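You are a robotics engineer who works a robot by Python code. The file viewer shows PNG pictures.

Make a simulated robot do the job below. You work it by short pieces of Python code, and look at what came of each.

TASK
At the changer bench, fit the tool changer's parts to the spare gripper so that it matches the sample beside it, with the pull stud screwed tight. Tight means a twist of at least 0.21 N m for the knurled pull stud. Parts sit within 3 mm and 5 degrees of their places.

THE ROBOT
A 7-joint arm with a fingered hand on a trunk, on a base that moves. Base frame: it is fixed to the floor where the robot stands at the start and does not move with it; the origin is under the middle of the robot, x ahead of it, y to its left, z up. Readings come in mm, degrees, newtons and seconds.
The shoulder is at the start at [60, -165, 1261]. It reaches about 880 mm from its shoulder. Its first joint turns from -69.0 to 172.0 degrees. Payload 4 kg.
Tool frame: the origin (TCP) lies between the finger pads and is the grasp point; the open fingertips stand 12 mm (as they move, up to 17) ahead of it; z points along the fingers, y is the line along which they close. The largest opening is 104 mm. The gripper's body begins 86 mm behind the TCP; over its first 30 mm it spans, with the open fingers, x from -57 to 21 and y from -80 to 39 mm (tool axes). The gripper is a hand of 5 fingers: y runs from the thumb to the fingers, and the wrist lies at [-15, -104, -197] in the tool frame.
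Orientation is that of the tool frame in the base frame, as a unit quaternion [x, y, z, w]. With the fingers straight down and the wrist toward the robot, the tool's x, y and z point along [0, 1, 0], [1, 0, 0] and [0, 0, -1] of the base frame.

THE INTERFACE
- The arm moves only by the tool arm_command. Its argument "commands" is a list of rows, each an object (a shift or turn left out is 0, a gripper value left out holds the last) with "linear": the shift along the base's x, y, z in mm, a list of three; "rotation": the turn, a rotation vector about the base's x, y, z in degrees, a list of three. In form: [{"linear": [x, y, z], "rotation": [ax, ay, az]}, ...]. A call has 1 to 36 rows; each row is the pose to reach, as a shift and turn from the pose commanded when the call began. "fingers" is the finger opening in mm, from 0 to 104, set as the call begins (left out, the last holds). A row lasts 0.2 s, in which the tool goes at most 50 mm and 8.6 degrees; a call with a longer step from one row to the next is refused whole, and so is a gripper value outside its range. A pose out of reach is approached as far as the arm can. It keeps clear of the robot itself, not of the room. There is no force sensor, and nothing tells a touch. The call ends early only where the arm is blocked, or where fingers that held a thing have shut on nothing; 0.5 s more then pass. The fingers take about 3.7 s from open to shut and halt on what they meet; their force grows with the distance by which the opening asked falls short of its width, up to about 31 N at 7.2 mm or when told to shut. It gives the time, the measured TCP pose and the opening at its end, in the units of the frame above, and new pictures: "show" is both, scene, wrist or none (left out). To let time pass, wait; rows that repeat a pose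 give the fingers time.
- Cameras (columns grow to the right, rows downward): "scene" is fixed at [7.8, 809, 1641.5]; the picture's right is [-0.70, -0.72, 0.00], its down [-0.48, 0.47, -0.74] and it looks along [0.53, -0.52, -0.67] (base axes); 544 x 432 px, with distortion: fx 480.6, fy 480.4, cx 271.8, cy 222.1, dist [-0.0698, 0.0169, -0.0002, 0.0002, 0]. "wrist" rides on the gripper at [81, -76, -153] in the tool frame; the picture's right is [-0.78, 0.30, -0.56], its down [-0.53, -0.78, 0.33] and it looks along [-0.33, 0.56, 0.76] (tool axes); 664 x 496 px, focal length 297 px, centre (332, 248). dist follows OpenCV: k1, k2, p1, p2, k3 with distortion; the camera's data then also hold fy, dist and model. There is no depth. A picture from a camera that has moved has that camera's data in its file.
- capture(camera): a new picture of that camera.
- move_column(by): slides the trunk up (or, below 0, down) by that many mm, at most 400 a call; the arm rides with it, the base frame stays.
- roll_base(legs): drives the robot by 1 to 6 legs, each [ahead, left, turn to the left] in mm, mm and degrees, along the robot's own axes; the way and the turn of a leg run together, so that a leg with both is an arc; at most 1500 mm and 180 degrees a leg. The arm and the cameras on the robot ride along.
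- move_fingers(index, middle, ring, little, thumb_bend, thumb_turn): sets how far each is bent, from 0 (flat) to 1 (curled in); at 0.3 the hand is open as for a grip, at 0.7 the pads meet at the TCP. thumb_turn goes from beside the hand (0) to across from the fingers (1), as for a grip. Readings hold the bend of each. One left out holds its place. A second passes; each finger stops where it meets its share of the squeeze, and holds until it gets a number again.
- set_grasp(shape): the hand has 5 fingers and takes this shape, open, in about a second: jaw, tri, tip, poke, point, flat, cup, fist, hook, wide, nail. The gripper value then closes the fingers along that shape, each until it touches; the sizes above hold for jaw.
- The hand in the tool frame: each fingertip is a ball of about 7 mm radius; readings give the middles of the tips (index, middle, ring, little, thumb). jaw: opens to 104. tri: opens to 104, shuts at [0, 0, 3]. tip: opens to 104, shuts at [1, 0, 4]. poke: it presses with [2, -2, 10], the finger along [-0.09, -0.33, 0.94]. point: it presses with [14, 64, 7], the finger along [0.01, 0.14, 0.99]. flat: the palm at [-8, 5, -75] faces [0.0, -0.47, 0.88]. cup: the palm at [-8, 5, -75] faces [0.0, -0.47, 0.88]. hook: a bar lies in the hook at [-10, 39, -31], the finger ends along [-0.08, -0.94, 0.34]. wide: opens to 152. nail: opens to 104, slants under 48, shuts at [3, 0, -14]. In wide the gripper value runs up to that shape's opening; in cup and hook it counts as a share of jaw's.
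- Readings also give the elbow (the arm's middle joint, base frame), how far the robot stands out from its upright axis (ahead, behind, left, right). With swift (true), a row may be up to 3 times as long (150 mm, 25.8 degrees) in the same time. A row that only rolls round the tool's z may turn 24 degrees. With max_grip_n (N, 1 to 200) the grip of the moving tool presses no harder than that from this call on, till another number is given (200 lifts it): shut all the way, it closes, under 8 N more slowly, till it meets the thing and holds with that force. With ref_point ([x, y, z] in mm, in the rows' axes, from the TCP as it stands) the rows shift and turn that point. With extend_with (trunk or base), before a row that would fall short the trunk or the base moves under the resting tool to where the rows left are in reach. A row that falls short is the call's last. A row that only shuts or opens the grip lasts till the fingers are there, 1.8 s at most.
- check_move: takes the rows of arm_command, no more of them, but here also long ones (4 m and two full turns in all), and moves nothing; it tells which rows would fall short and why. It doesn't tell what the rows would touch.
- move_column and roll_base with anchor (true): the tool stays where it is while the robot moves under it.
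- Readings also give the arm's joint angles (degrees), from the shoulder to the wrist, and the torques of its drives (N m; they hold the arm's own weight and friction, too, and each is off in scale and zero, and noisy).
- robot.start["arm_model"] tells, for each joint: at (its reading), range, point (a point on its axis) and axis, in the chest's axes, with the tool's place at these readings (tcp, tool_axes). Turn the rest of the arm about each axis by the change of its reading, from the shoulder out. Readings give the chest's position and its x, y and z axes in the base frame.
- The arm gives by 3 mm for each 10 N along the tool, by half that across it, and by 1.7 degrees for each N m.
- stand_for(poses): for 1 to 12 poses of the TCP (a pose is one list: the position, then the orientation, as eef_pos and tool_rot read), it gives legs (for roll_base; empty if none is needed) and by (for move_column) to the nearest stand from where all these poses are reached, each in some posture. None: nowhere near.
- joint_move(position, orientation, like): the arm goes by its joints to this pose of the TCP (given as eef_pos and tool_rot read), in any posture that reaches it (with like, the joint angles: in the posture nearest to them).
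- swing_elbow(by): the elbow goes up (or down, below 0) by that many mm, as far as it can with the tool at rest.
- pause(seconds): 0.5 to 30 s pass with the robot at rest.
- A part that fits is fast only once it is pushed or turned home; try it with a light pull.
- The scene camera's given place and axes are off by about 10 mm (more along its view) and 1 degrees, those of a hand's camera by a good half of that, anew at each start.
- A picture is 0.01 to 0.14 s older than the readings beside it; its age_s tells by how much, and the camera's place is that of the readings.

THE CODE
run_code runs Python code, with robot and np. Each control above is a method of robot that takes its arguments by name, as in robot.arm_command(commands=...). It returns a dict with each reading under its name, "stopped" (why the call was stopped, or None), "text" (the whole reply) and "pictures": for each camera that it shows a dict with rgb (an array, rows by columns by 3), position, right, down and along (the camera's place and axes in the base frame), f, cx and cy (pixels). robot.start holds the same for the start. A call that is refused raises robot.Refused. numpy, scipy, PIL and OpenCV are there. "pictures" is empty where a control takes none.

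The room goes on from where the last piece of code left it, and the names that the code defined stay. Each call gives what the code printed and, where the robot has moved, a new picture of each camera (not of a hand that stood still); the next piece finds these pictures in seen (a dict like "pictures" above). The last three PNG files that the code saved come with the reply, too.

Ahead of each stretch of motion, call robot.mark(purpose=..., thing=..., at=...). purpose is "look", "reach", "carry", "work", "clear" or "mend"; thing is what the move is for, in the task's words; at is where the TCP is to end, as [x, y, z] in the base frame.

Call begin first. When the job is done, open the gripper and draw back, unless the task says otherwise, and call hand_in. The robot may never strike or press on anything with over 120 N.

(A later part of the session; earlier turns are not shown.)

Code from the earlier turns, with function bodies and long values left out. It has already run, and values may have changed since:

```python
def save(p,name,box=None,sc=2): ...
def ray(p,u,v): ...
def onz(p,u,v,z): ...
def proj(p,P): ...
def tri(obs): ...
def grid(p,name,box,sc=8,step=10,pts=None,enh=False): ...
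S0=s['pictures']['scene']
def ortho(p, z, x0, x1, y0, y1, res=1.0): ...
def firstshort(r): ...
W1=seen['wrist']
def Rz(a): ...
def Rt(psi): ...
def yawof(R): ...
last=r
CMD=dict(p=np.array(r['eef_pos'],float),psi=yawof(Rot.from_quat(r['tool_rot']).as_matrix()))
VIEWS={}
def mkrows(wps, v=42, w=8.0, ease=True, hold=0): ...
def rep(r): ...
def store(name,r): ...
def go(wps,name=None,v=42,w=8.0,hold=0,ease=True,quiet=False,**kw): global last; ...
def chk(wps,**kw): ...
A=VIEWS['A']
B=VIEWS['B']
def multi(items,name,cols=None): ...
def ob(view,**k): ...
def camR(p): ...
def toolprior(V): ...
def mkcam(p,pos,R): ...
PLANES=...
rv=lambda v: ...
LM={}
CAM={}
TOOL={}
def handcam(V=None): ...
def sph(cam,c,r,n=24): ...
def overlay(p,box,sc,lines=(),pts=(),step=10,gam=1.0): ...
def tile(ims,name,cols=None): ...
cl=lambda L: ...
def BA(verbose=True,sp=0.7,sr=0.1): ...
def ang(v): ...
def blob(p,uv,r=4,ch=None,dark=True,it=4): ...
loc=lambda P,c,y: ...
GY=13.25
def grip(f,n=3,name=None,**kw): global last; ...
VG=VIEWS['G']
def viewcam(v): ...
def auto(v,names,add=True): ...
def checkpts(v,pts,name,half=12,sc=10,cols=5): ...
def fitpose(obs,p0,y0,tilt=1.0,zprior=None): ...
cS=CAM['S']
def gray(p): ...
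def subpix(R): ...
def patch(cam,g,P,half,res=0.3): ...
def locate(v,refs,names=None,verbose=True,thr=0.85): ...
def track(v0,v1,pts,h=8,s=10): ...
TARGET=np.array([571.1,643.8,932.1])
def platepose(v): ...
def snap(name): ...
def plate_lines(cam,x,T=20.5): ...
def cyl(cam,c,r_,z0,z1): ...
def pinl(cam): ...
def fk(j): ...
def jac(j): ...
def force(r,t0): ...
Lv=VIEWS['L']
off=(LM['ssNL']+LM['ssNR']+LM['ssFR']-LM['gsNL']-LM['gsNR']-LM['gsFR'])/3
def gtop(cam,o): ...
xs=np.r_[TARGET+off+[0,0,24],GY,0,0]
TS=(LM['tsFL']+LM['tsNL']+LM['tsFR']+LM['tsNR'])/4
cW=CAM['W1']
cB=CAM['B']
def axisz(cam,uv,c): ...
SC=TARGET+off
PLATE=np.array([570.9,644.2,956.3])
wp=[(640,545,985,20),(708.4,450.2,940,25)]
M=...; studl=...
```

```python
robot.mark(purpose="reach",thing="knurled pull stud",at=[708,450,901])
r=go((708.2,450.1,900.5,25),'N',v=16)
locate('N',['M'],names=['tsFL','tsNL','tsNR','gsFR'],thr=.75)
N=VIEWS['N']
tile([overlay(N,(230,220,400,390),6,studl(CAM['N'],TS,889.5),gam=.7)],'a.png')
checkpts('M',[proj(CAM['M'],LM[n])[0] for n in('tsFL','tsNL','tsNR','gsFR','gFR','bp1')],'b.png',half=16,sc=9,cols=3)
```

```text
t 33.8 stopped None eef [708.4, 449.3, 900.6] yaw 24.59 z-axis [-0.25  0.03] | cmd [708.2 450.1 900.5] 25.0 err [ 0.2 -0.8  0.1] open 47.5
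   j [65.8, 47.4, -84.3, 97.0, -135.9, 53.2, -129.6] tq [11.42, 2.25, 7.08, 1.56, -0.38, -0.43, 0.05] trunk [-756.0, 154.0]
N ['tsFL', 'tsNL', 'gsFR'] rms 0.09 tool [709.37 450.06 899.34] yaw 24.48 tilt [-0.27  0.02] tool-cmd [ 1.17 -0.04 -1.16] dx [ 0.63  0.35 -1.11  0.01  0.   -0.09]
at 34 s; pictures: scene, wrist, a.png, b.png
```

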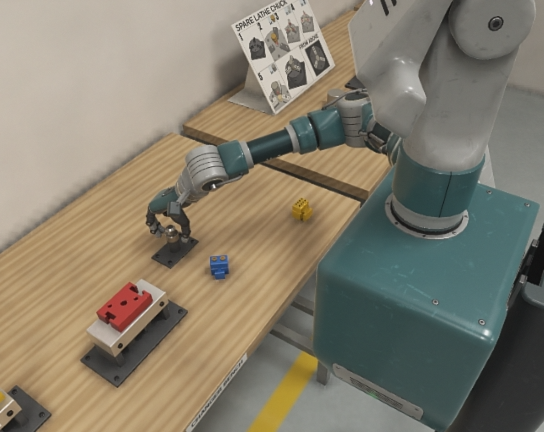

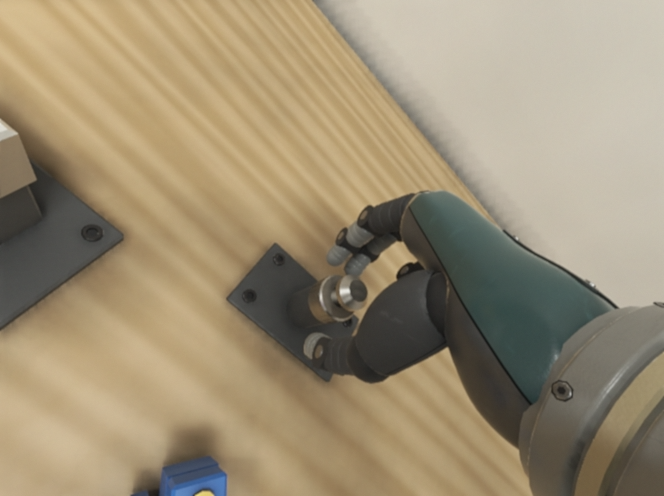

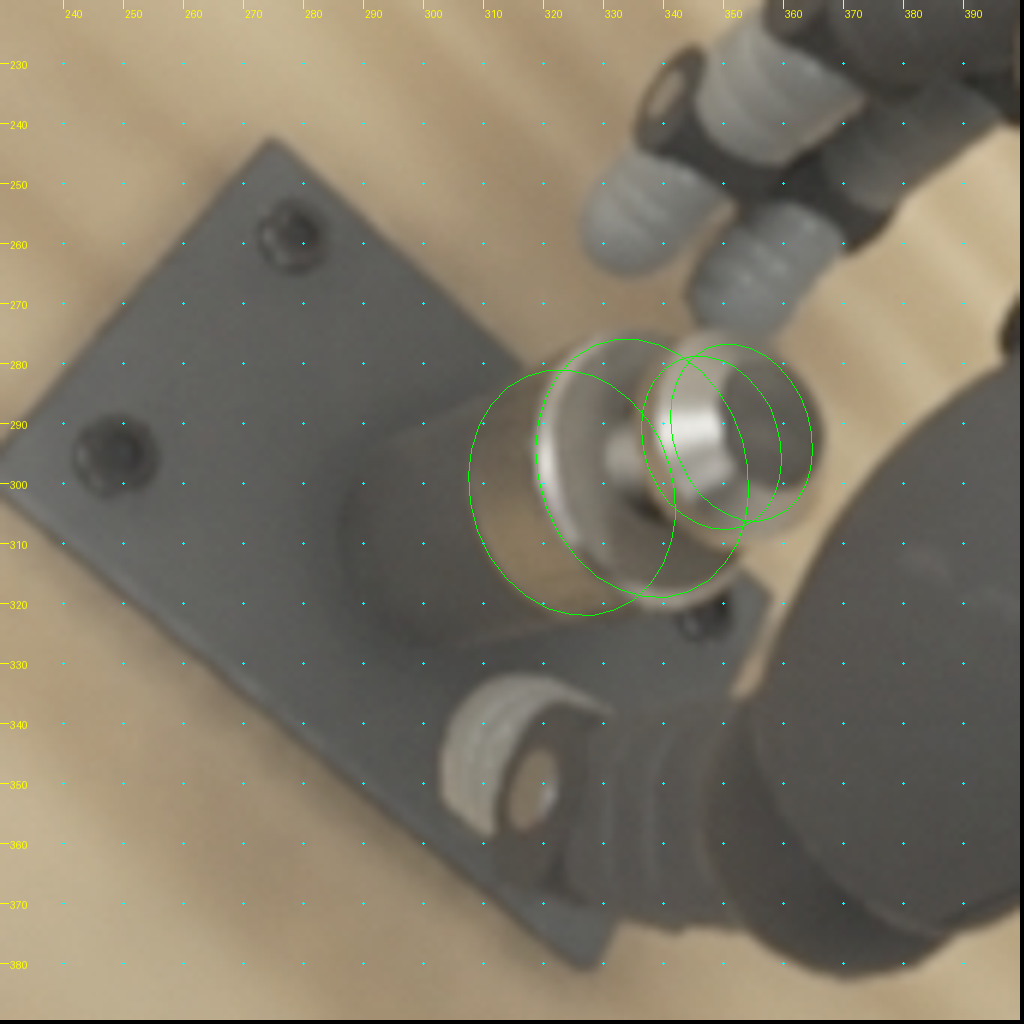

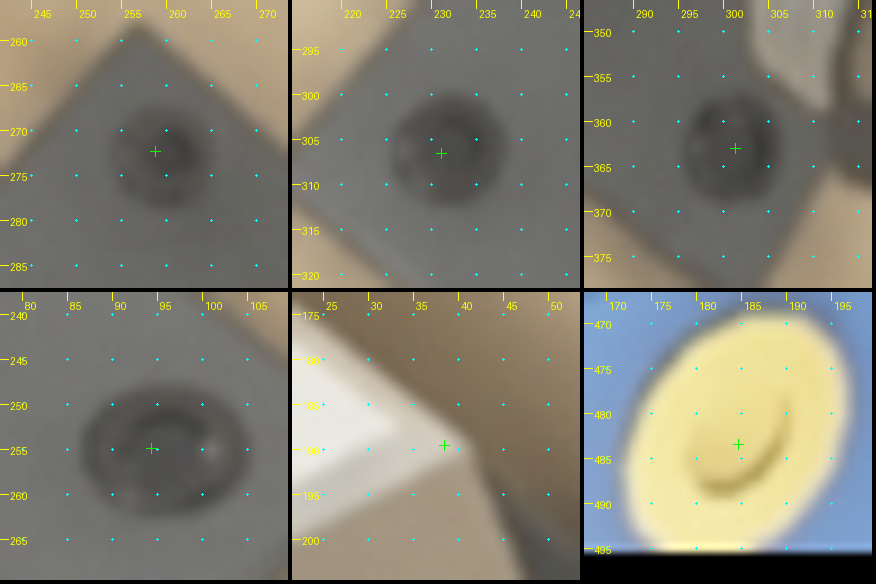

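```python
r=grip(14,1,'O')
ob('M',tsFL=(259.3,272.8),tsNL=(231.8,306.2),tsNR=(301,363),gsFR=(95.9,255.1),gFR=(41.5,190),bp1=(184.5,483))
ob('N',tsFL=(278.1,258.7),tsNL=(248.8,295.3),gsFR=blob(N,(91,233),14))
BA(verbose=['tsFL','tsNL','tsFR','tsNR','ghole','bp1','bp2'])
TS=(LM['tsFL']+LM['tsNL']+LM['tsFR']+LM['tsNR'])/4;print(TS)
locate('O',['N'],names=['tsFL','tsNL','gsFR'],thr=.75)
def studl(cam,c,z0): return cyl(cam,c,15,z0+.5,z0+13)+cyl(cam,c,10,z0+27,z0+27)[:1]+cyl(cam,c,7,z0+33,z0+33)[:1]
tile([overlay(VIEWS[k],(280,240,390,370),7,studl(CAM[k],TS,889.5),gam=.7) for k in 'NO'],'a.png')
```

```text
t 35.3 stopped None eef [708.2, 449.2, 900.4] yaw 24.59 z-axis [-0.25  0.03] | cmd [708.2 450.1 900.5] 25.0 err [ 0.  -0.9 -0.1] open 22.1
   j [65.8, 47.4, -84.3, 97.1, -136.0, 53.2, -129.5] tq [12.47, 1.17, 7.86, 1.51, -0.38, -0.51, 0.02] trunk [-756.0, 154.0]
   tips [[7.8, 19.1, 3.2], [-9.1, 18.6, 2.2], [0.6, -17.6, 1.6]] [0.61, 0.62, 0.99, 1.0, 0.61, 1.0]
cost 69.8 HE [ 4.5  -7.41 -5.23 -0.2   0.42 -0.19] sd [0.45 0.59 0.61 0.09 0.08 0.08] S [-19.87   0.68   3.01  -0.83  -1.09   0.68] df -0.18
extra [-0.27 -0.94 -0.69  0.09  0.52  0.51 -0.25 -0.47 -0.24  0.76 -0.08 -0.21  1.09 -0.05  0.16 -0.43  0.09 -1.44]
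W1 rms 0.15 worst tsNL [ 0.03 -0.37] [ 0.58  0.26 -0.38  0.03 -0.07  0.01] 
A rms 0.13 worst tsFL [0.4  0.11] [-0.64 -0.31  0.07 -0.04 -0.04 -0.02] tool-cmd [-2.29 -0.24 -0.29] -0.39 tilt [-0.07 -0.07]
B rms 0.09 worst gsFL [ 0.26 -0.08] [ 0.12 -0.3  -0.01 -0.07 -0.03  0.04] tool-cmd [0.34 1.88 0.24] -0.16 tilt [ 0.06 -0.02]
C rms 0.07 worst rFR [-0.22  0.01] [-0.87 -1.14  0.17  0.    0.   -0.07] tool-cmd [ 0.48 -1.35 -1.12] -0.18 tilt [-0.27  0.18]
D rms 0.07 worst RFL [-0.09  0.1 ] [-0.12  0.3   0.44  0.05 -0.01 -0.  ] tool-cmd [0.67 2.13 1.18] -0.16 tilt [-0.3   0.24]
E rms 0.11 worst RFL [ 0.24 -0.1 ] [ 0.76 -0.03  0.6   0.06 -0.    0.09] tool-cmd [-1.28  0.67  0.49] -0.21 tilt [-0.33 -0.04]
G rms 0.13 worst gFL [0.09 0.35] [-0.06  0.36 -0.31 -0.02 -0.05 -0.01] tool-cmd [-2.47  1.24 -0.34] -0.06 tilt [0.1  0.03]
M rms 0.06 worst tsNR [0.08 0.12] [ 0.26  0.33 -0.55 -0.01 -0.01 -0.03] tool-cmd [0.14 0.47 1.23] -0.33 tilt [-0.19 -0.03]
N rms 0.07 worst tsNL [-0.07  0.12] [-0.03  0.3  -0.03  0.01 -0.   -0.02] tool-cmd [ 0.51 -0.09 -0.08] -0.45 tilt [-0.27  0.02]
S rms 0.15 worst gFL [-0.53  0.21]  
bp1 [592.25 423.47 889.83] [0.47 0.44 0.85]
bp2 [581.15 409.24 889.7 ] [0.47 0.45 0.86]
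ghole [571.11 643.89 932.12] [0.65 0.47 0.86]
tsFL [718.18 492.34 856.16] [0.66 0.47 0.91]
tsFR [736.04 416.48 856.34] [0.65 0.52 0.92]
tsNL [681.45 483.39 856.17] [0.6  0.45 0.92]
tsNR [699.27 407.78 856.02] [0.56 0.49 0.89]
[708.73 450.   856.17]
O ['tsFL', 'tsNL', 'gsFR'] rms 0.07 tool [708.47 449.96 900.14] yaw 24.54 tilt [-0.25  0.  ] tool-cmd [ 0.27 -0.14 -0.36] dx [-0.02  0.27 -0.13  0.   -0.01 -0.01]
at 35 s; pictures: scene, wrist, a.png
```

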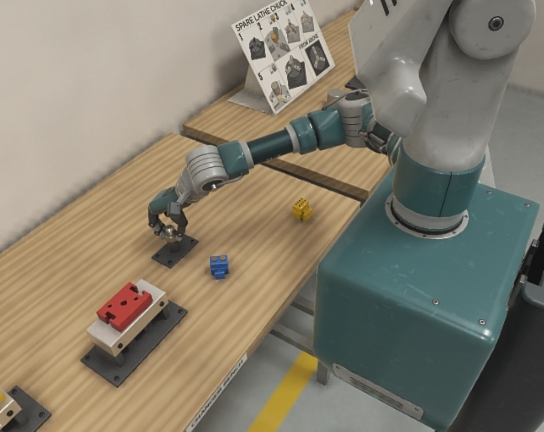

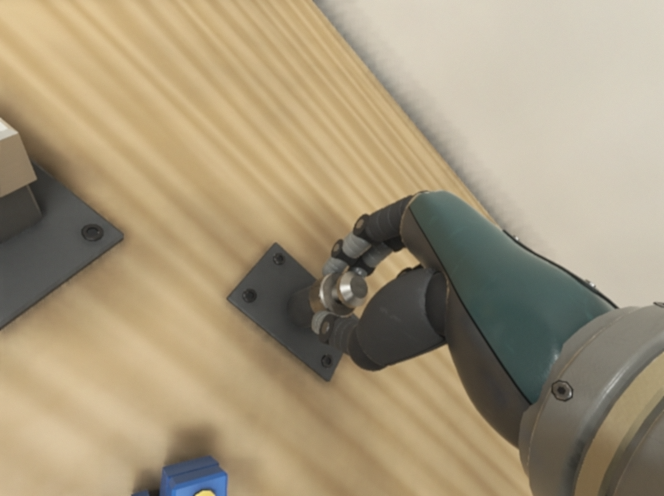

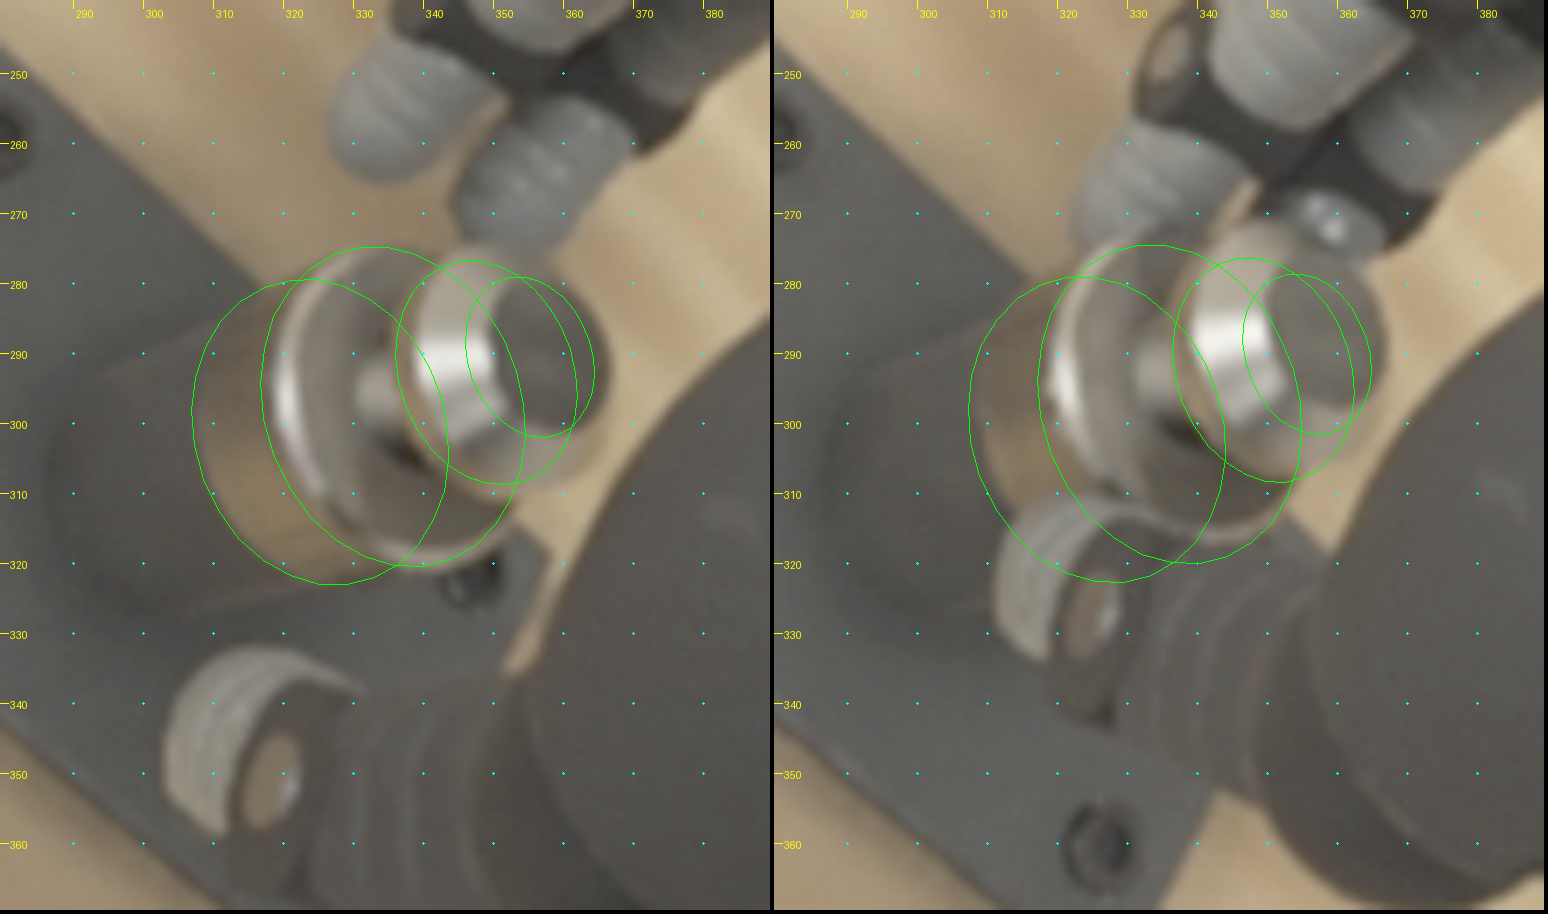

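```python
robot.mark(purpose="carry",thing="knurled pull stud",at=[571,644,975])
r=go([(707.2,449.6,912,25),(707.2,449.6,960,25)],'P',v=12)
print(r['fingertips'])
locate('P',['M'],names=['tsFL','tsNL','tsNR','gsFR'],thr=.75)
P=VIEWS['P'];p,R=TOOL['P'];c=p+R@[0,2,10.6]
def studl(cam,c,z0,L=30): return cyl(cam,c,15,z0+.5,z0+13)+cyl(cam,c,10,z0+28,z0+28)[:1]+cyl(cam,c,7,z0+34,z0+34)[:1]+cyl(cam,c,5,z0-L,z0-L)[:1]
u,v=proj(CAM['S'],c)[0].astype(int)
tile([overlay(P,(265,240,390,370),7,studl(CAM['P'],c,c[2]),gam=.7),overlay(P['scene'],(u-25,v-25,u+25,v+35),14,studl(CAM['S'],c,c[2]),gam=.7)],'a.png')
```

```text
t 36.9 stopped None eef [706.9, 451.2, 960.3] yaw 24.65 z-axis [-0.25  0.03] | cmd [707.2 449.6 960. ] 25.0 err [-0.3  1.6  0.3] open 21.7
   j [71.1, 49.2, -82.1, 101.4, -130.2, 59.2, -131.5] tq [12.15, 1.46, 8.06, 1.04, -0.35, -0.49, -0.03] trunk [-756.0, 154.0]
[[7.8, 19.1, 3.2], [-9.1, 18.6, 2.2], [-24.9, -4.5, -65.2], [-37.2, -5.5, -70.8], [0.4, -16.9, 1.8]]
P ['tsFL', 'tsNL', 'tsNR', 'gsFR'] rms 0.19 tool [707.7  451.19 959.91] yaw 24.66 tilt [-0.28 -0.07] tool-cmd [ 0.5   1.59 -0.09] dx [ 0.9  -0.5  -0.01 -0.02 -0.    0.02]
at 37 s; pictures: scene, wrist, a.png
```

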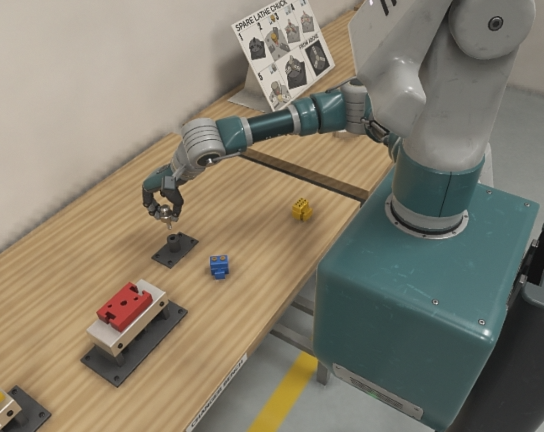

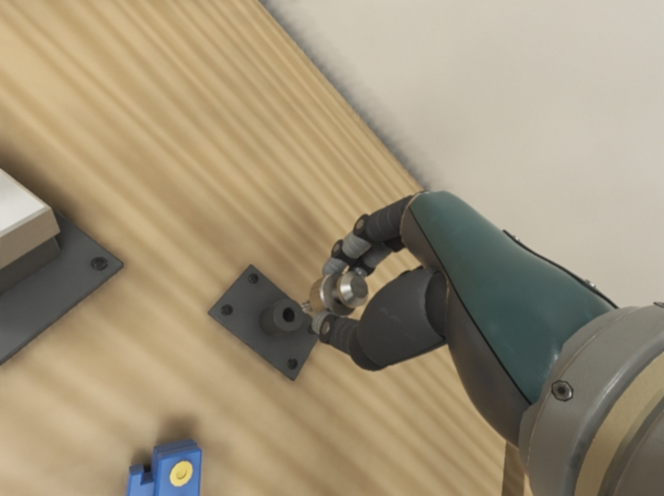

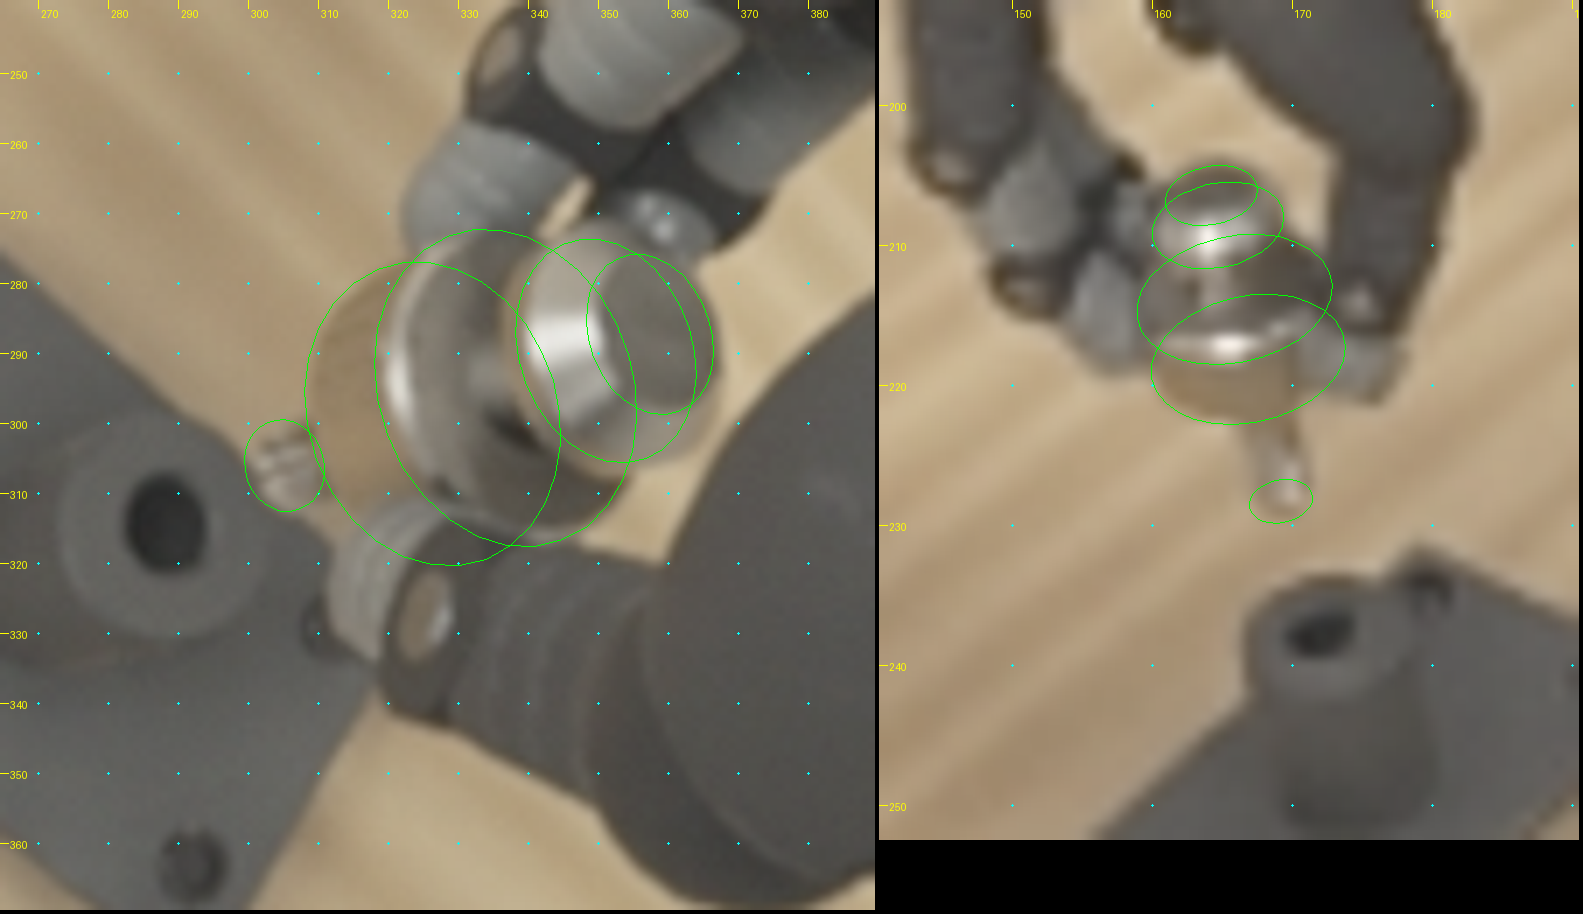

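```python
def tcp_for(c,psi,o): # o: point in the tool frame
    return np.r_[np.array(c)-Rt(psi)@np.array(o,float),psi]
t=tcp_for([570.9,644.2,968],62,[0,2.1,41]);print(t)
wp=[(690,478,1005,31),(600,602,1018,55),t]
rows,e=mkrows(wp+[t-[0,0,33,0]])
rr=rows+[{'linear':rows[-1]['linear'],'rotation':[0,0,rows[-1]['rotation'][2]-a]} for a in range(12,240,12)]
print(len(rows),robot.check_move(commands=rr)['text'])
if chk(wp):
    r=go(wp,'Q',v=36)
    locate('Q',['A','G'],names=['gsFL','gsNL','gsNR','gsFR','ssFR','ssNR','ssNL','sy1','sy8'],thr=.75)
    Q=VIEWS['Q'];p,R=TOOL['Q'];c=p+R@[0,2.1,10.6];print('tip',p+R@[0,2,41])
    xs=np.r_[PLATE,13.1,0,0]
    tile([overlay(Q,(235,230,390,380),6,studl(CAM['Q'],c,c[2])+plate_lines(CAM['Q'],xs),gam=.7),overlay(Q['scene'],(90,265,160,340),10,studl(CAM['S'],c,c[2])+plate_lines(CAM['S'],xs),gam=.7)],'a.png')
```

```text
[ 569.91  642.35 1009.     62.  ]
9 every row is in reach
fingertips at the last pose, as now bent (base frame): [[553.0, 630.0, 973.0], [550.0, 647.0, 973.0], [568.0, 668.0, 1041.0], [565.0, 680.0, 1046.0], [586.0, 647.0, 974.0]]
8 every row is in reach
t 39.1 stopped None eef [569.4, 642.1, 1010.5] yaw 61.76 z-axis [-0.31  0.19] | cmd [ 569.91  642.35 1009.  ] 62.0 err [-0.51 -0.25  1.5 ] open 21.3
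   j [76.5, 29.6, -83.2, 107.8, -120.0, 61.2, -147.4] tq [13.13, -0.29, 8.32, 1.21, -0.34, -0.55, 0.06] trunk [-756.0, 154.0]
Q ['gsNL', 'gsNR', 'ssFR', 'ssNR', 'ssNL', 'sy1', 'sy8', 'gsFR'] rms 0.69 tool [ 569.78  642.18 1008.72] yaw 61.94 tilt [-0.27  0.14] tool-cmd [-0.13 -0.16 -0.28] dx [ 0.11  0.07 -1.12 -0.06 -0.01  0.08]
tip [570.53 644.05 967.72]
at 39 s; pictures: scene, wrist, a.png
```

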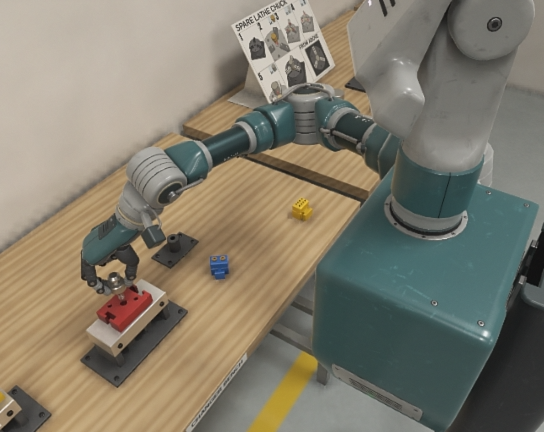

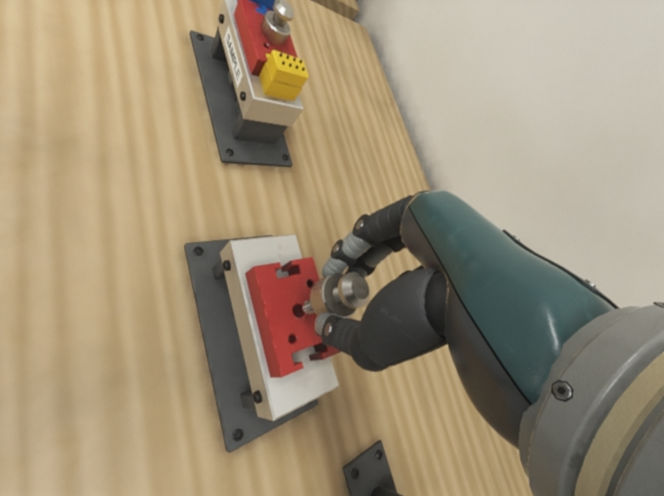

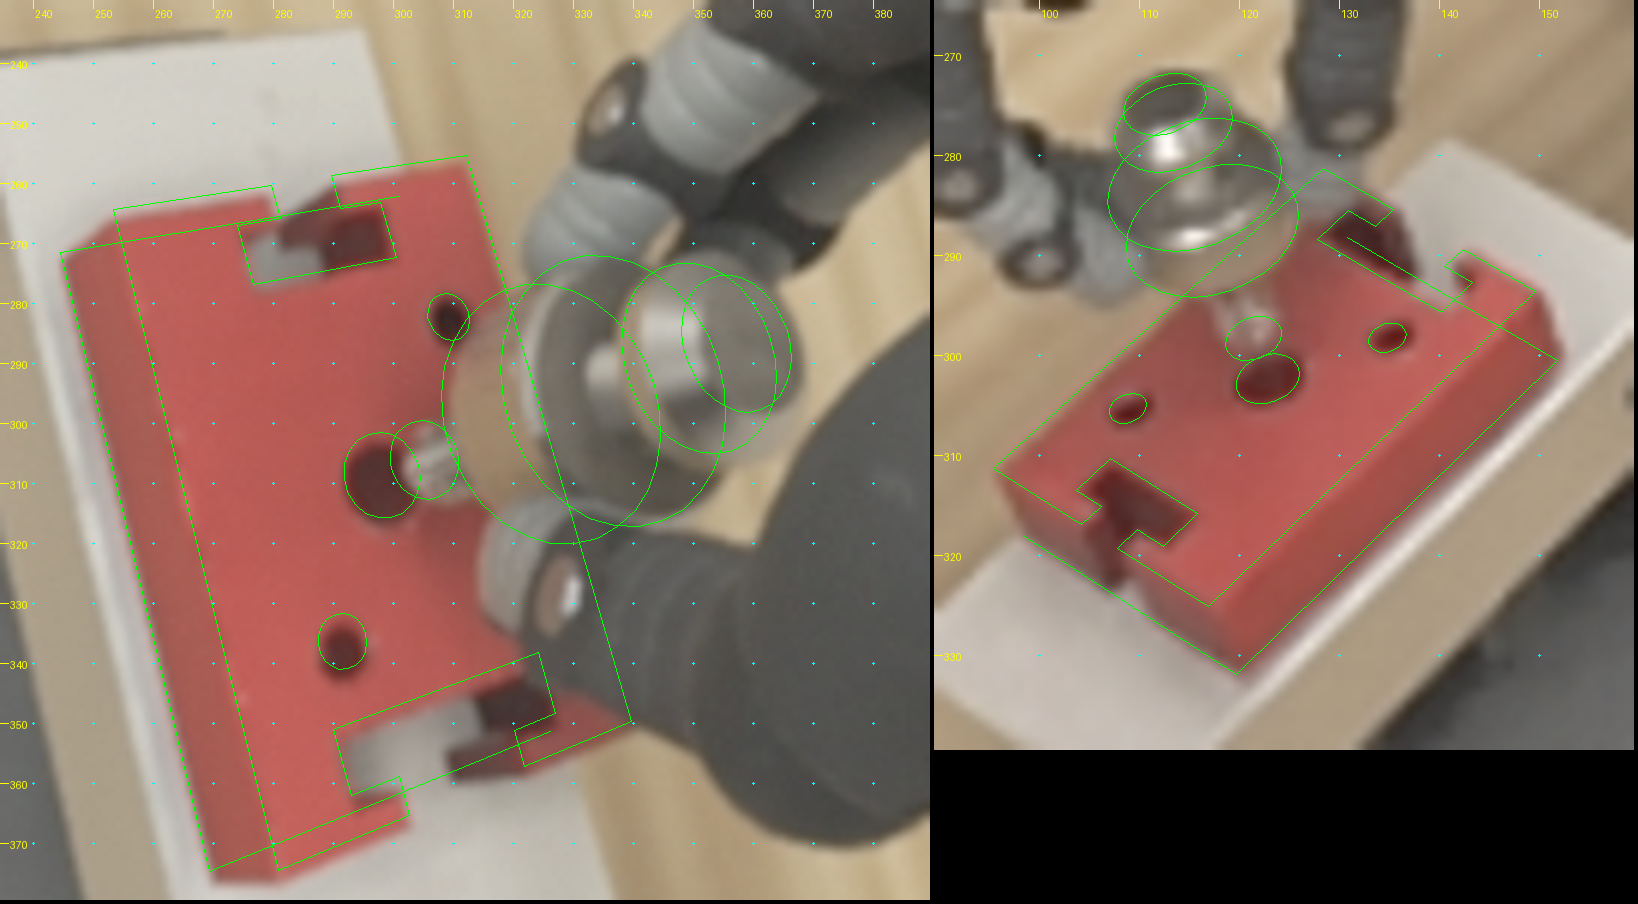

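```python
for n,uv in Q['found'].items(): print(n,uv-proj(CAM['Q'],LM[n])[0])
ob('Q',**{n:uv for n,uv in Q['found'].items() if n!='gsFR'})
ob('Q',Ph=blob(Q,(297.8,309.8),1,0) *0+(297.7,310),Pd1=blob(Q,(309.3,282.8),5.5,0),Pd2=blob(Q,(291.5,338.3),6.5,0),PFL=(312.3,255.3),PFR=(340.3,351),PNL=(253.2,265.8),PNR=(281,376.6))
ob('L',**VIEWS['L']['found'])
ob('L',Ph=blob(Lv,(310,307),11,0),Pd1=blob(Lv,(297,274),7,0),Pd2=blob(Lv,(326,334.5),7.5,0),PFL=(276.3,246),PFR=(363,300))
SM=M['scene']
ob('S',Ph=blob(SM,(123,302.5),4.5,0),Pd1=blob(SM,(109,305.5),3,0),Pd2=blob(SM,(135,298.2),3,0),PFL=(95.5,311.6),PNR=(149.8,293.6))
PLANES.append(['Ph','Pd1','Pd2','PFL','PFR','PNL','PNR'])
BA(verbose=['Ph','Pd1','Pd2','PFL','PFR','PNR','ghole','sd2'])
cS=CAM['S'];cQ=CAM['Q']
print('knob',tri([(cQ,358.6,287.8),(cS,112.5,274.6)]))
print('tip',tri([(cQ,306.3,306.8),(cS,121.2,298.3)]))
for z in(966,968,970):print(onz(cQ,306.3,306.8,z))
for z in(1031,1033,1035):print(onz(cQ,358.6,287.8,z))
tile([overlay(Q,(285,260,375,330),10,gam=.8),overlay(Q['scene'],(100,265,135,310),16,gam=.8)],'a.png')
```

```text
gsNL [ 0.06 -0.12]
gsNR [ 0.26 -0.07]
ssFR [ 0.04 -0.01]
ssNR [ 0.07 -0.07]
ssNL [ 0.02 -0.02]
sy1 [-0.04  0.02]
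sy8 [-0.04 -0.07]
gsFR [-0.8   2.64]
cost 87.5 HE [ 4.46 -7.23 -5.12 -0.21  0.4  -0.21] sd [0.41 0.52 0.57 0.08 0.08 0.07] S [-20.21   0.2    3.81  -0.86  -1.12   0.67] df -0.18
extra [-0.2  -0.86 -0.61  0.18  0.63  0.62 -0.29 -0.34 -0.27  0.76 -0.18 -0.17  1.11 -0.03  0.07 -0.37  0.06 -1.32]
W1 rms 0.15 worst tsNL [ 0.03 -0.37] [ 0.52  0.21 -0.23  0.04 -0.06  0.  ] 
A rms 0.13 worst tsFL [0.39 0.1 ] [-0.7  -0.32  0.22 -0.03 -0.03 -0.04] tool-cmd [-2.35 -0.25 -0.13] -0.40 tilt [-0.08 -0.06]
B rms 0.10 worst gsFL [ 0.27 -0.17] [ 0.06 -0.21  0.12 -0.05 -0.03  0.04] tool-cmd [0.28 1.97 0.36] -0.17 tilt [ 0.06 -0.01]
C rms 0.07 worst rFR [-0.22  0.01] [-0.84 -1.1   0.17  0.01  0.   -0.07] tool-cmd [ 0.51 -1.31 -1.11] -0.18 tilt [-0.27  0.18]
D rms 0.07 worst RFL [-0.09  0.1 ] [-0.1   0.35  0.41  0.05 -0.01 -0.  ] tool-cmd [0.69 2.18 1.15] -0.17 tilt [-0.3   0.24]
E rms 0.11 worst RFL [ 0.24 -0.11] [ 0.73  0.04  0.58  0.06 -0.01  0.08] tool-cmd [-1.32  0.74  0.47] -0.22 tilt [-0.33 -0.04]
G rms 0.13 worst gFL [0.09 0.37] [-0.18  0.55 -0.16 -0.02 -0.04 -0.03] tool-cmd [-2.59  1.43 -0.2 ] -0.08 tilt [0.09 0.03]
L rms 0.12 worst PFL [-0.1  -0.36] [ 0.64 -0.25  0.38 -0.02 -0.02  0.04] tool-cmd [ 0.36 -0.73 -0.11] -0.26 tilt [-0.22  0.06]
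M rms 0.06 worst tsNR [0.08 0.12] [ 0.17  0.33 -0.51 -0.01 -0.   -0.04] tool-cmd [0.05 0.47 1.27] -0.34 tilt [-0.2  -0.03]
N rms 0.07 worst tsNL [-0.08  0.12] [-0.12  0.3  -0.02  0.01 -0.   -0.03] tool-cmd [ 0.42 -0.09 -0.06] -0.46 tilt [-0.27  0.02]
Q rms 0.14 worst PFL [-0.19  0.49] [-0.15 -0.07 -1.23 -0.01 -0.01  0.03] tool-cmd [-0.39 -0.3  -0.39] -0.11 tilt [-0.27  0.19]
S rms 0.16 worst gFL [-0.56  0.25]  
PFL [588.66 690.77 955.12] [0.66 0.42 0.82]
PFR [608.39 609.18 954.73] [0.63 0.39 0.8 ]
PNR [553.89 596.34 954.85] [0.56 0.39 0.82]
Pd1 [583.82 665.76 954.79] [0.62 0.39 0.81]
Pd2 [563.9  621.93 954.82] [0.56 0.38 0.8 ]
Ph [571.06 643.42 954.78] [0.59 0.38 0.8 ]
ghole [571.17 643.97 931.98] [0.59 0.43 0.8 ]
sd2 [553.42 928.72 956.03] [0.87 0.9  0.99]
knob (array([ 572.11,  643.57, 1031.27]), [0.19, 0.19])
tip (array([572.43, 643.91, 966.39]), [0.19, 0.19])
[572.47 643.87 966.  ]
[571.3  643.52 968.  ]
[570.14 643.16 970.  ]
[ 572.1   643.59 1031.  ]
[ 570.38  643.06 1033.  ]
[ 568.67  642.54 1035.  ]
at 39 s; pictures: a.png
```

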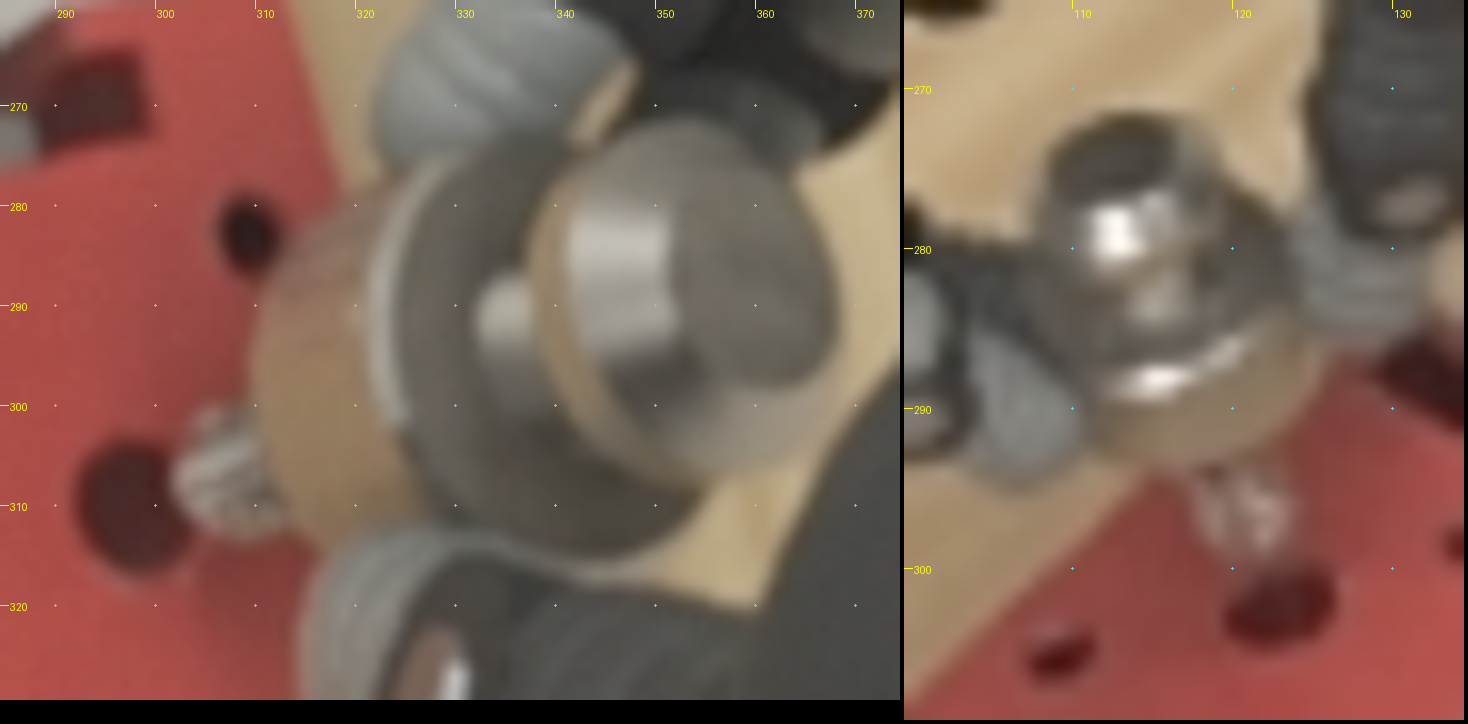

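```python
tQ=np.array(last['joint torques'])
GN=['gsFL','gsNL','gsNR','ssFR','ssNR','ssNL','sy1','sy8','Pd2','gbL','gbR']
r=go([(569.2,642.1,1000,62),(569.2,642.1,988,62)],'R',v=4.5)
locate('R',['Q'],names=GN);print('F',force(r,tQ),track('Q','R',[(358.6,287.8),(316,290)]))
tile([overlay(VIEWS['R'],(275,250,385,350),8,gam=.8),overlay(VIEWS['R']['scene'],(95,265,145,320),14,gam=.8)],'a.png')
```

```text
t 40.7 stopped None eef [568.9, 644.3, 988.4] yaw 61.87 z-axis [-0.03 -0.11] | cmd [569.2 642.1 988. ] 62.0 err [-0.3  2.2  0.4] open 21.3
   j [74.6, 29.3, -84.5, 107.2, -122.8, 59.8, -147.0] tq [12.04, 0.21, 7.76, 1.61, -0.24, -0.66, 0.08] trunk [-756.0, 154.0]
R ['gsNL', 'gsNR', 'ssFR', 'ssNR', 'ssNL', 'sy1', 'sy8', 'Pd2', 'gbL', 'gbR'] rms 0.06 tool [568.69 643.16 987.85] yaw 61.86 tilt [ 0.01 -0.12] tool-cmd [-0.51  1.06 -0.15] dx [-0.06 -0.8  -0.34 -0.06 -0.01 -0.04]
F [1.14 1.31 0.9 ] [(array([358.04, 287.41]), 0.9879930019378662), (array([316.24, 295.  ]), 0.7237508893013)]
at 41 s; pictures: scene, wrist, a.png
```

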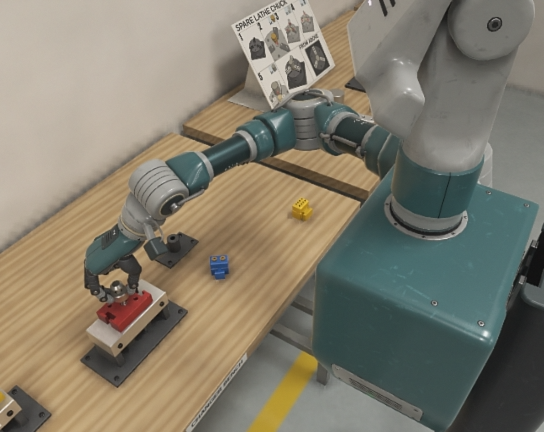

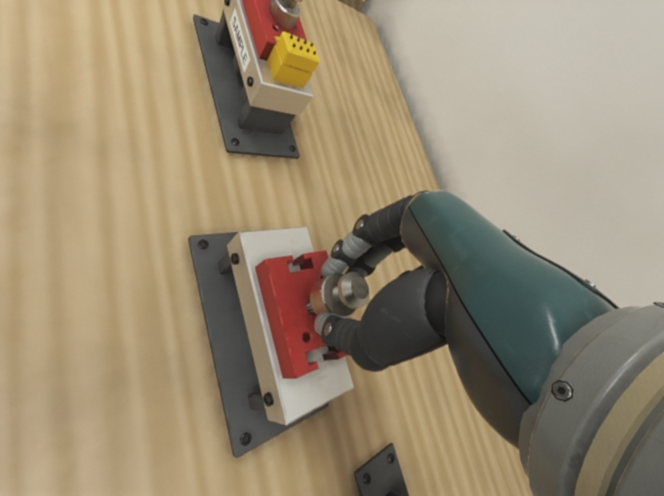

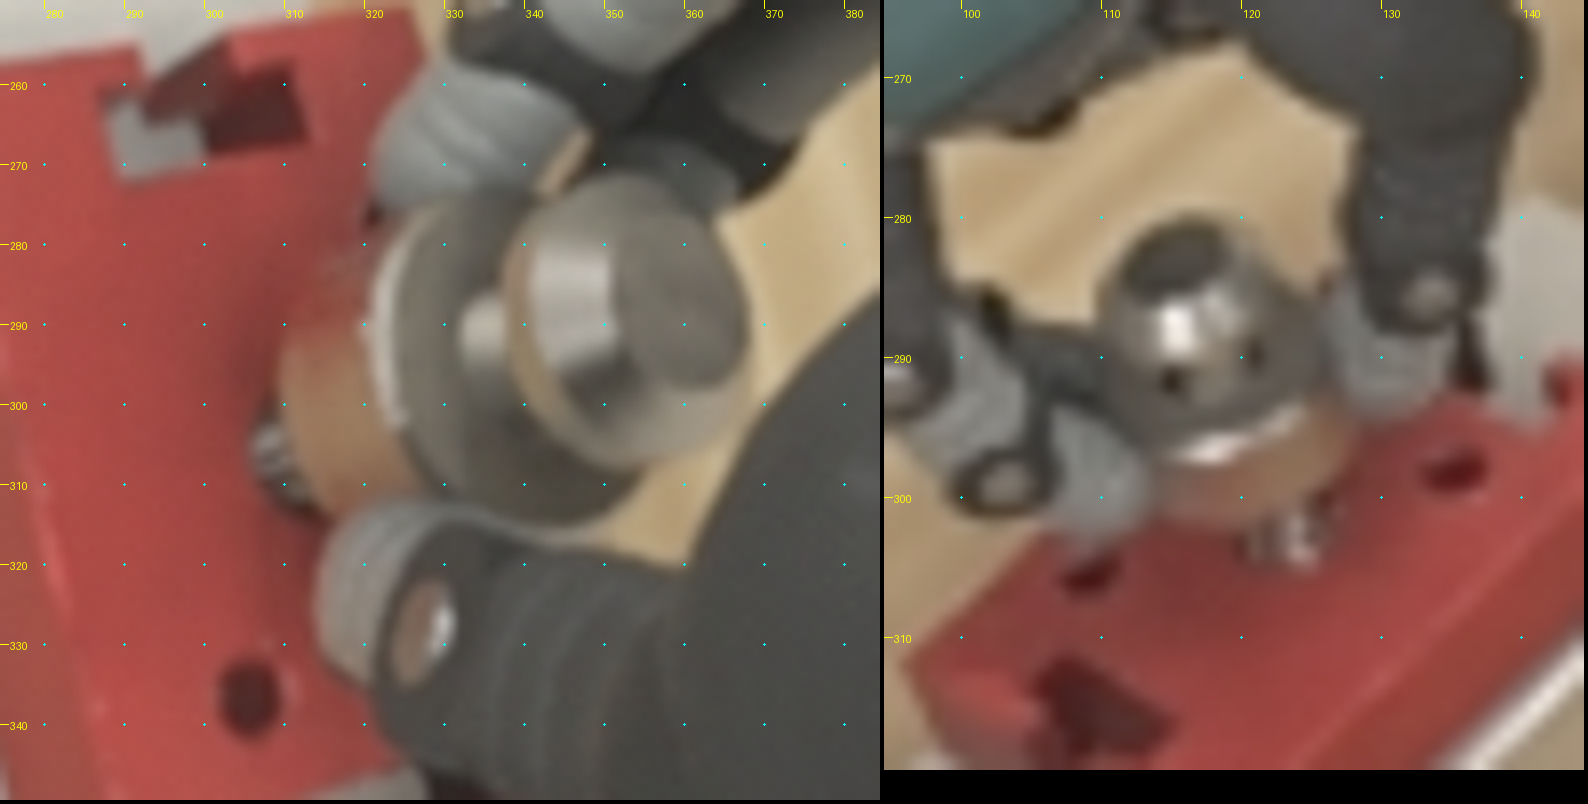

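```python
tR=np.array(last['joint torques'])
r=go((569.3,641.6,970,62),'T',v=4.5)
locate('T',['Q'],names=GN);print('F',force(r,tR),track('Q','T',[(358.6,287.8)]))
tile([overlay(VIEWS['T'],(275,250,385,350),8,gam=.8),overlay(VIEWS['T']['scene'],(95,265,145,320),14,gam=.8)],'a.png')
```

```text
t 42.0 stopped None eef [569.6, 642.9, 972.8] yaw 61.98 z-axis [0.17 0.19] | cmd [569.3 641.6 970. ] 62.0 err [0.3 1.3 2.8] open 21.3
   j [73.1, 29.5, -85.3, 106.6, -124.6, 58.3, -147.0] tq [10.2, -0.6, 5.41, 1.33, 0.06, -0.16, 0.05] trunk [-756.0, 154.0]
T ['gsFL', 'gsNL', 'gsNR', 'ssFR', 'ssNR', 'sy1', 'sy8', 'gbL', 'gbR'] rms 0.97 tool [569.26 641.9  972.45] yaw 61.86 tilt [0.18 0.07] tool-cmd [-0.04  0.3   2.45] dx [-0.13 -0.34 -0.62 -0.04 -0.02 -0.06]
F [ 0.43 -1.66  5.09] [(array([358.09, 287.51]), 0.9854015707969666)]
at 42 s; pictures: scene, wrist, a.png
```

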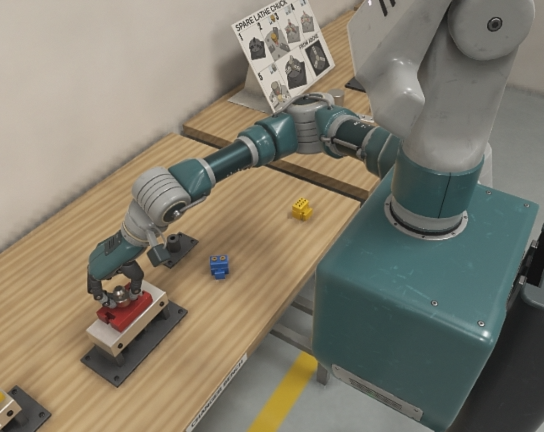

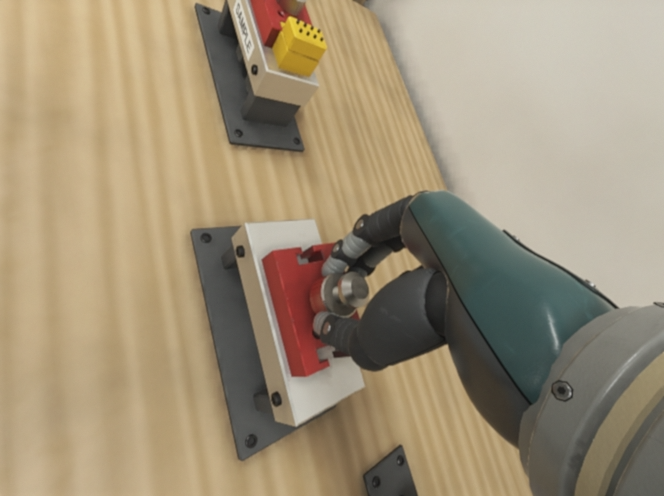

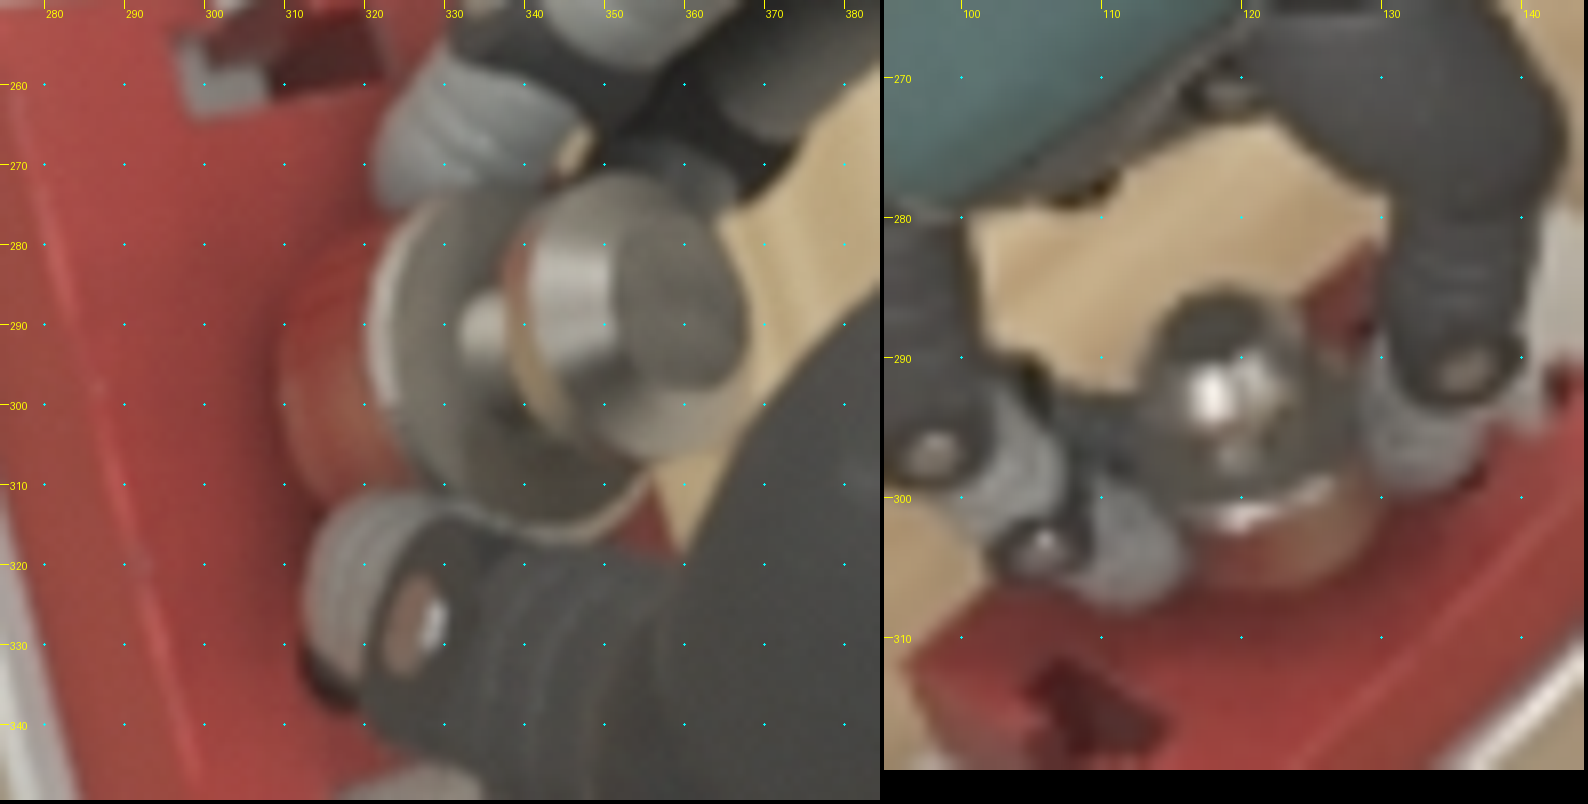

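```python
AX=np.array([571.1,643.6]);SO=np.array([-0.6,2.5,0])
def turn(psi,z=None,step=12,name=None,hold=0,check=False,**kw):
    global last
    p0=CMD['p'].copy();a0=CMD['psi'];z=p0[2] if z is None else z
    n=int(np.ceil(abs(psi-a0)/step+1)) if abs(psi-a0)>2*step else max(1,int(np.ceil(abs(psi-a0)/step)))
    wt=np.ones(n)
    if n>3: wt[0]=wt[-1]=.5
    f=np.r_[np.zeros(hold),np.cumsum(wt)/wt.sum()];rows=[]
    e0=p0-tcp_for([*AX,p0[2]],a0,SO)[:3]
    for k in f:
        t=tcp_for([*AX,p0[2]+(z-p0[2])*k],a0+(psi-a0)*k,SO);t[:3]+=e0*(1-k)
        rows.append({'linear':(t[:3]-p0).round(3).tolist(),'rotation':[0,0,round(t[3]-a0,3)]})
    if check: print(robot.check_move(commands=rows)['text']);return
    if name: kw['show']='both'
    r=robot.arm_command(commands=rows,**kw);last=r
    CMD['p']=t[:3].copy();CMD['psi']=t[3]
    if r['stopped'] or 'short' in r['text']: print('!!',r['text'])
    if name: store(name,r)
    rep(r);return r
robot.mark(purpose="work",thing="knurled pull stud",at=[573,644,971])
try: r=turn(-154,969.2,12,'U')
except robot.Refused as e:
    print(e); r=turn(-154,969.2,8.4,'U')
print(r['fingertips'],r['elbow'])
print(track('Q','U',[(358.6,287.8)]))
tile([overlay(VIEWS['U'],(255,230,385,370),7,gam=.8),overlay(VIEWS['U']['scene'],(95,265,145,320),12,gam=.8)],'a.png')
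```

```text
t 46.5 stopped None eef [571.9, 645.4, 973.0] yaw -154.17 z-axis [-0.22 -0.13] | cmd [573.61 644.16 969.2 ] -154.0 err [-1.71  1.24  3.8 ] open 20.5
   j [82.6, -5.3, -94.6, 45.2, -69.1, 111.1, 40.9] tq [14.08, -0.62, 4.44, -0.47, -0.06, -0.49, -0.2] trunk [-756.0, 154.0]
[[10.2, 18.0, 2.5], [-10.3, 18.3, 2.9], [-25.1, -4.8, -66.0], [-37.2, -5.5, -70.8], [0.8, -16.8, 2.1]] [501.9, 429.9, 1213.8]
[(array([357.4 , 280.88]), 0.6061798334121704)]
at 46 s; pictures: scene, wrist, a.png
```

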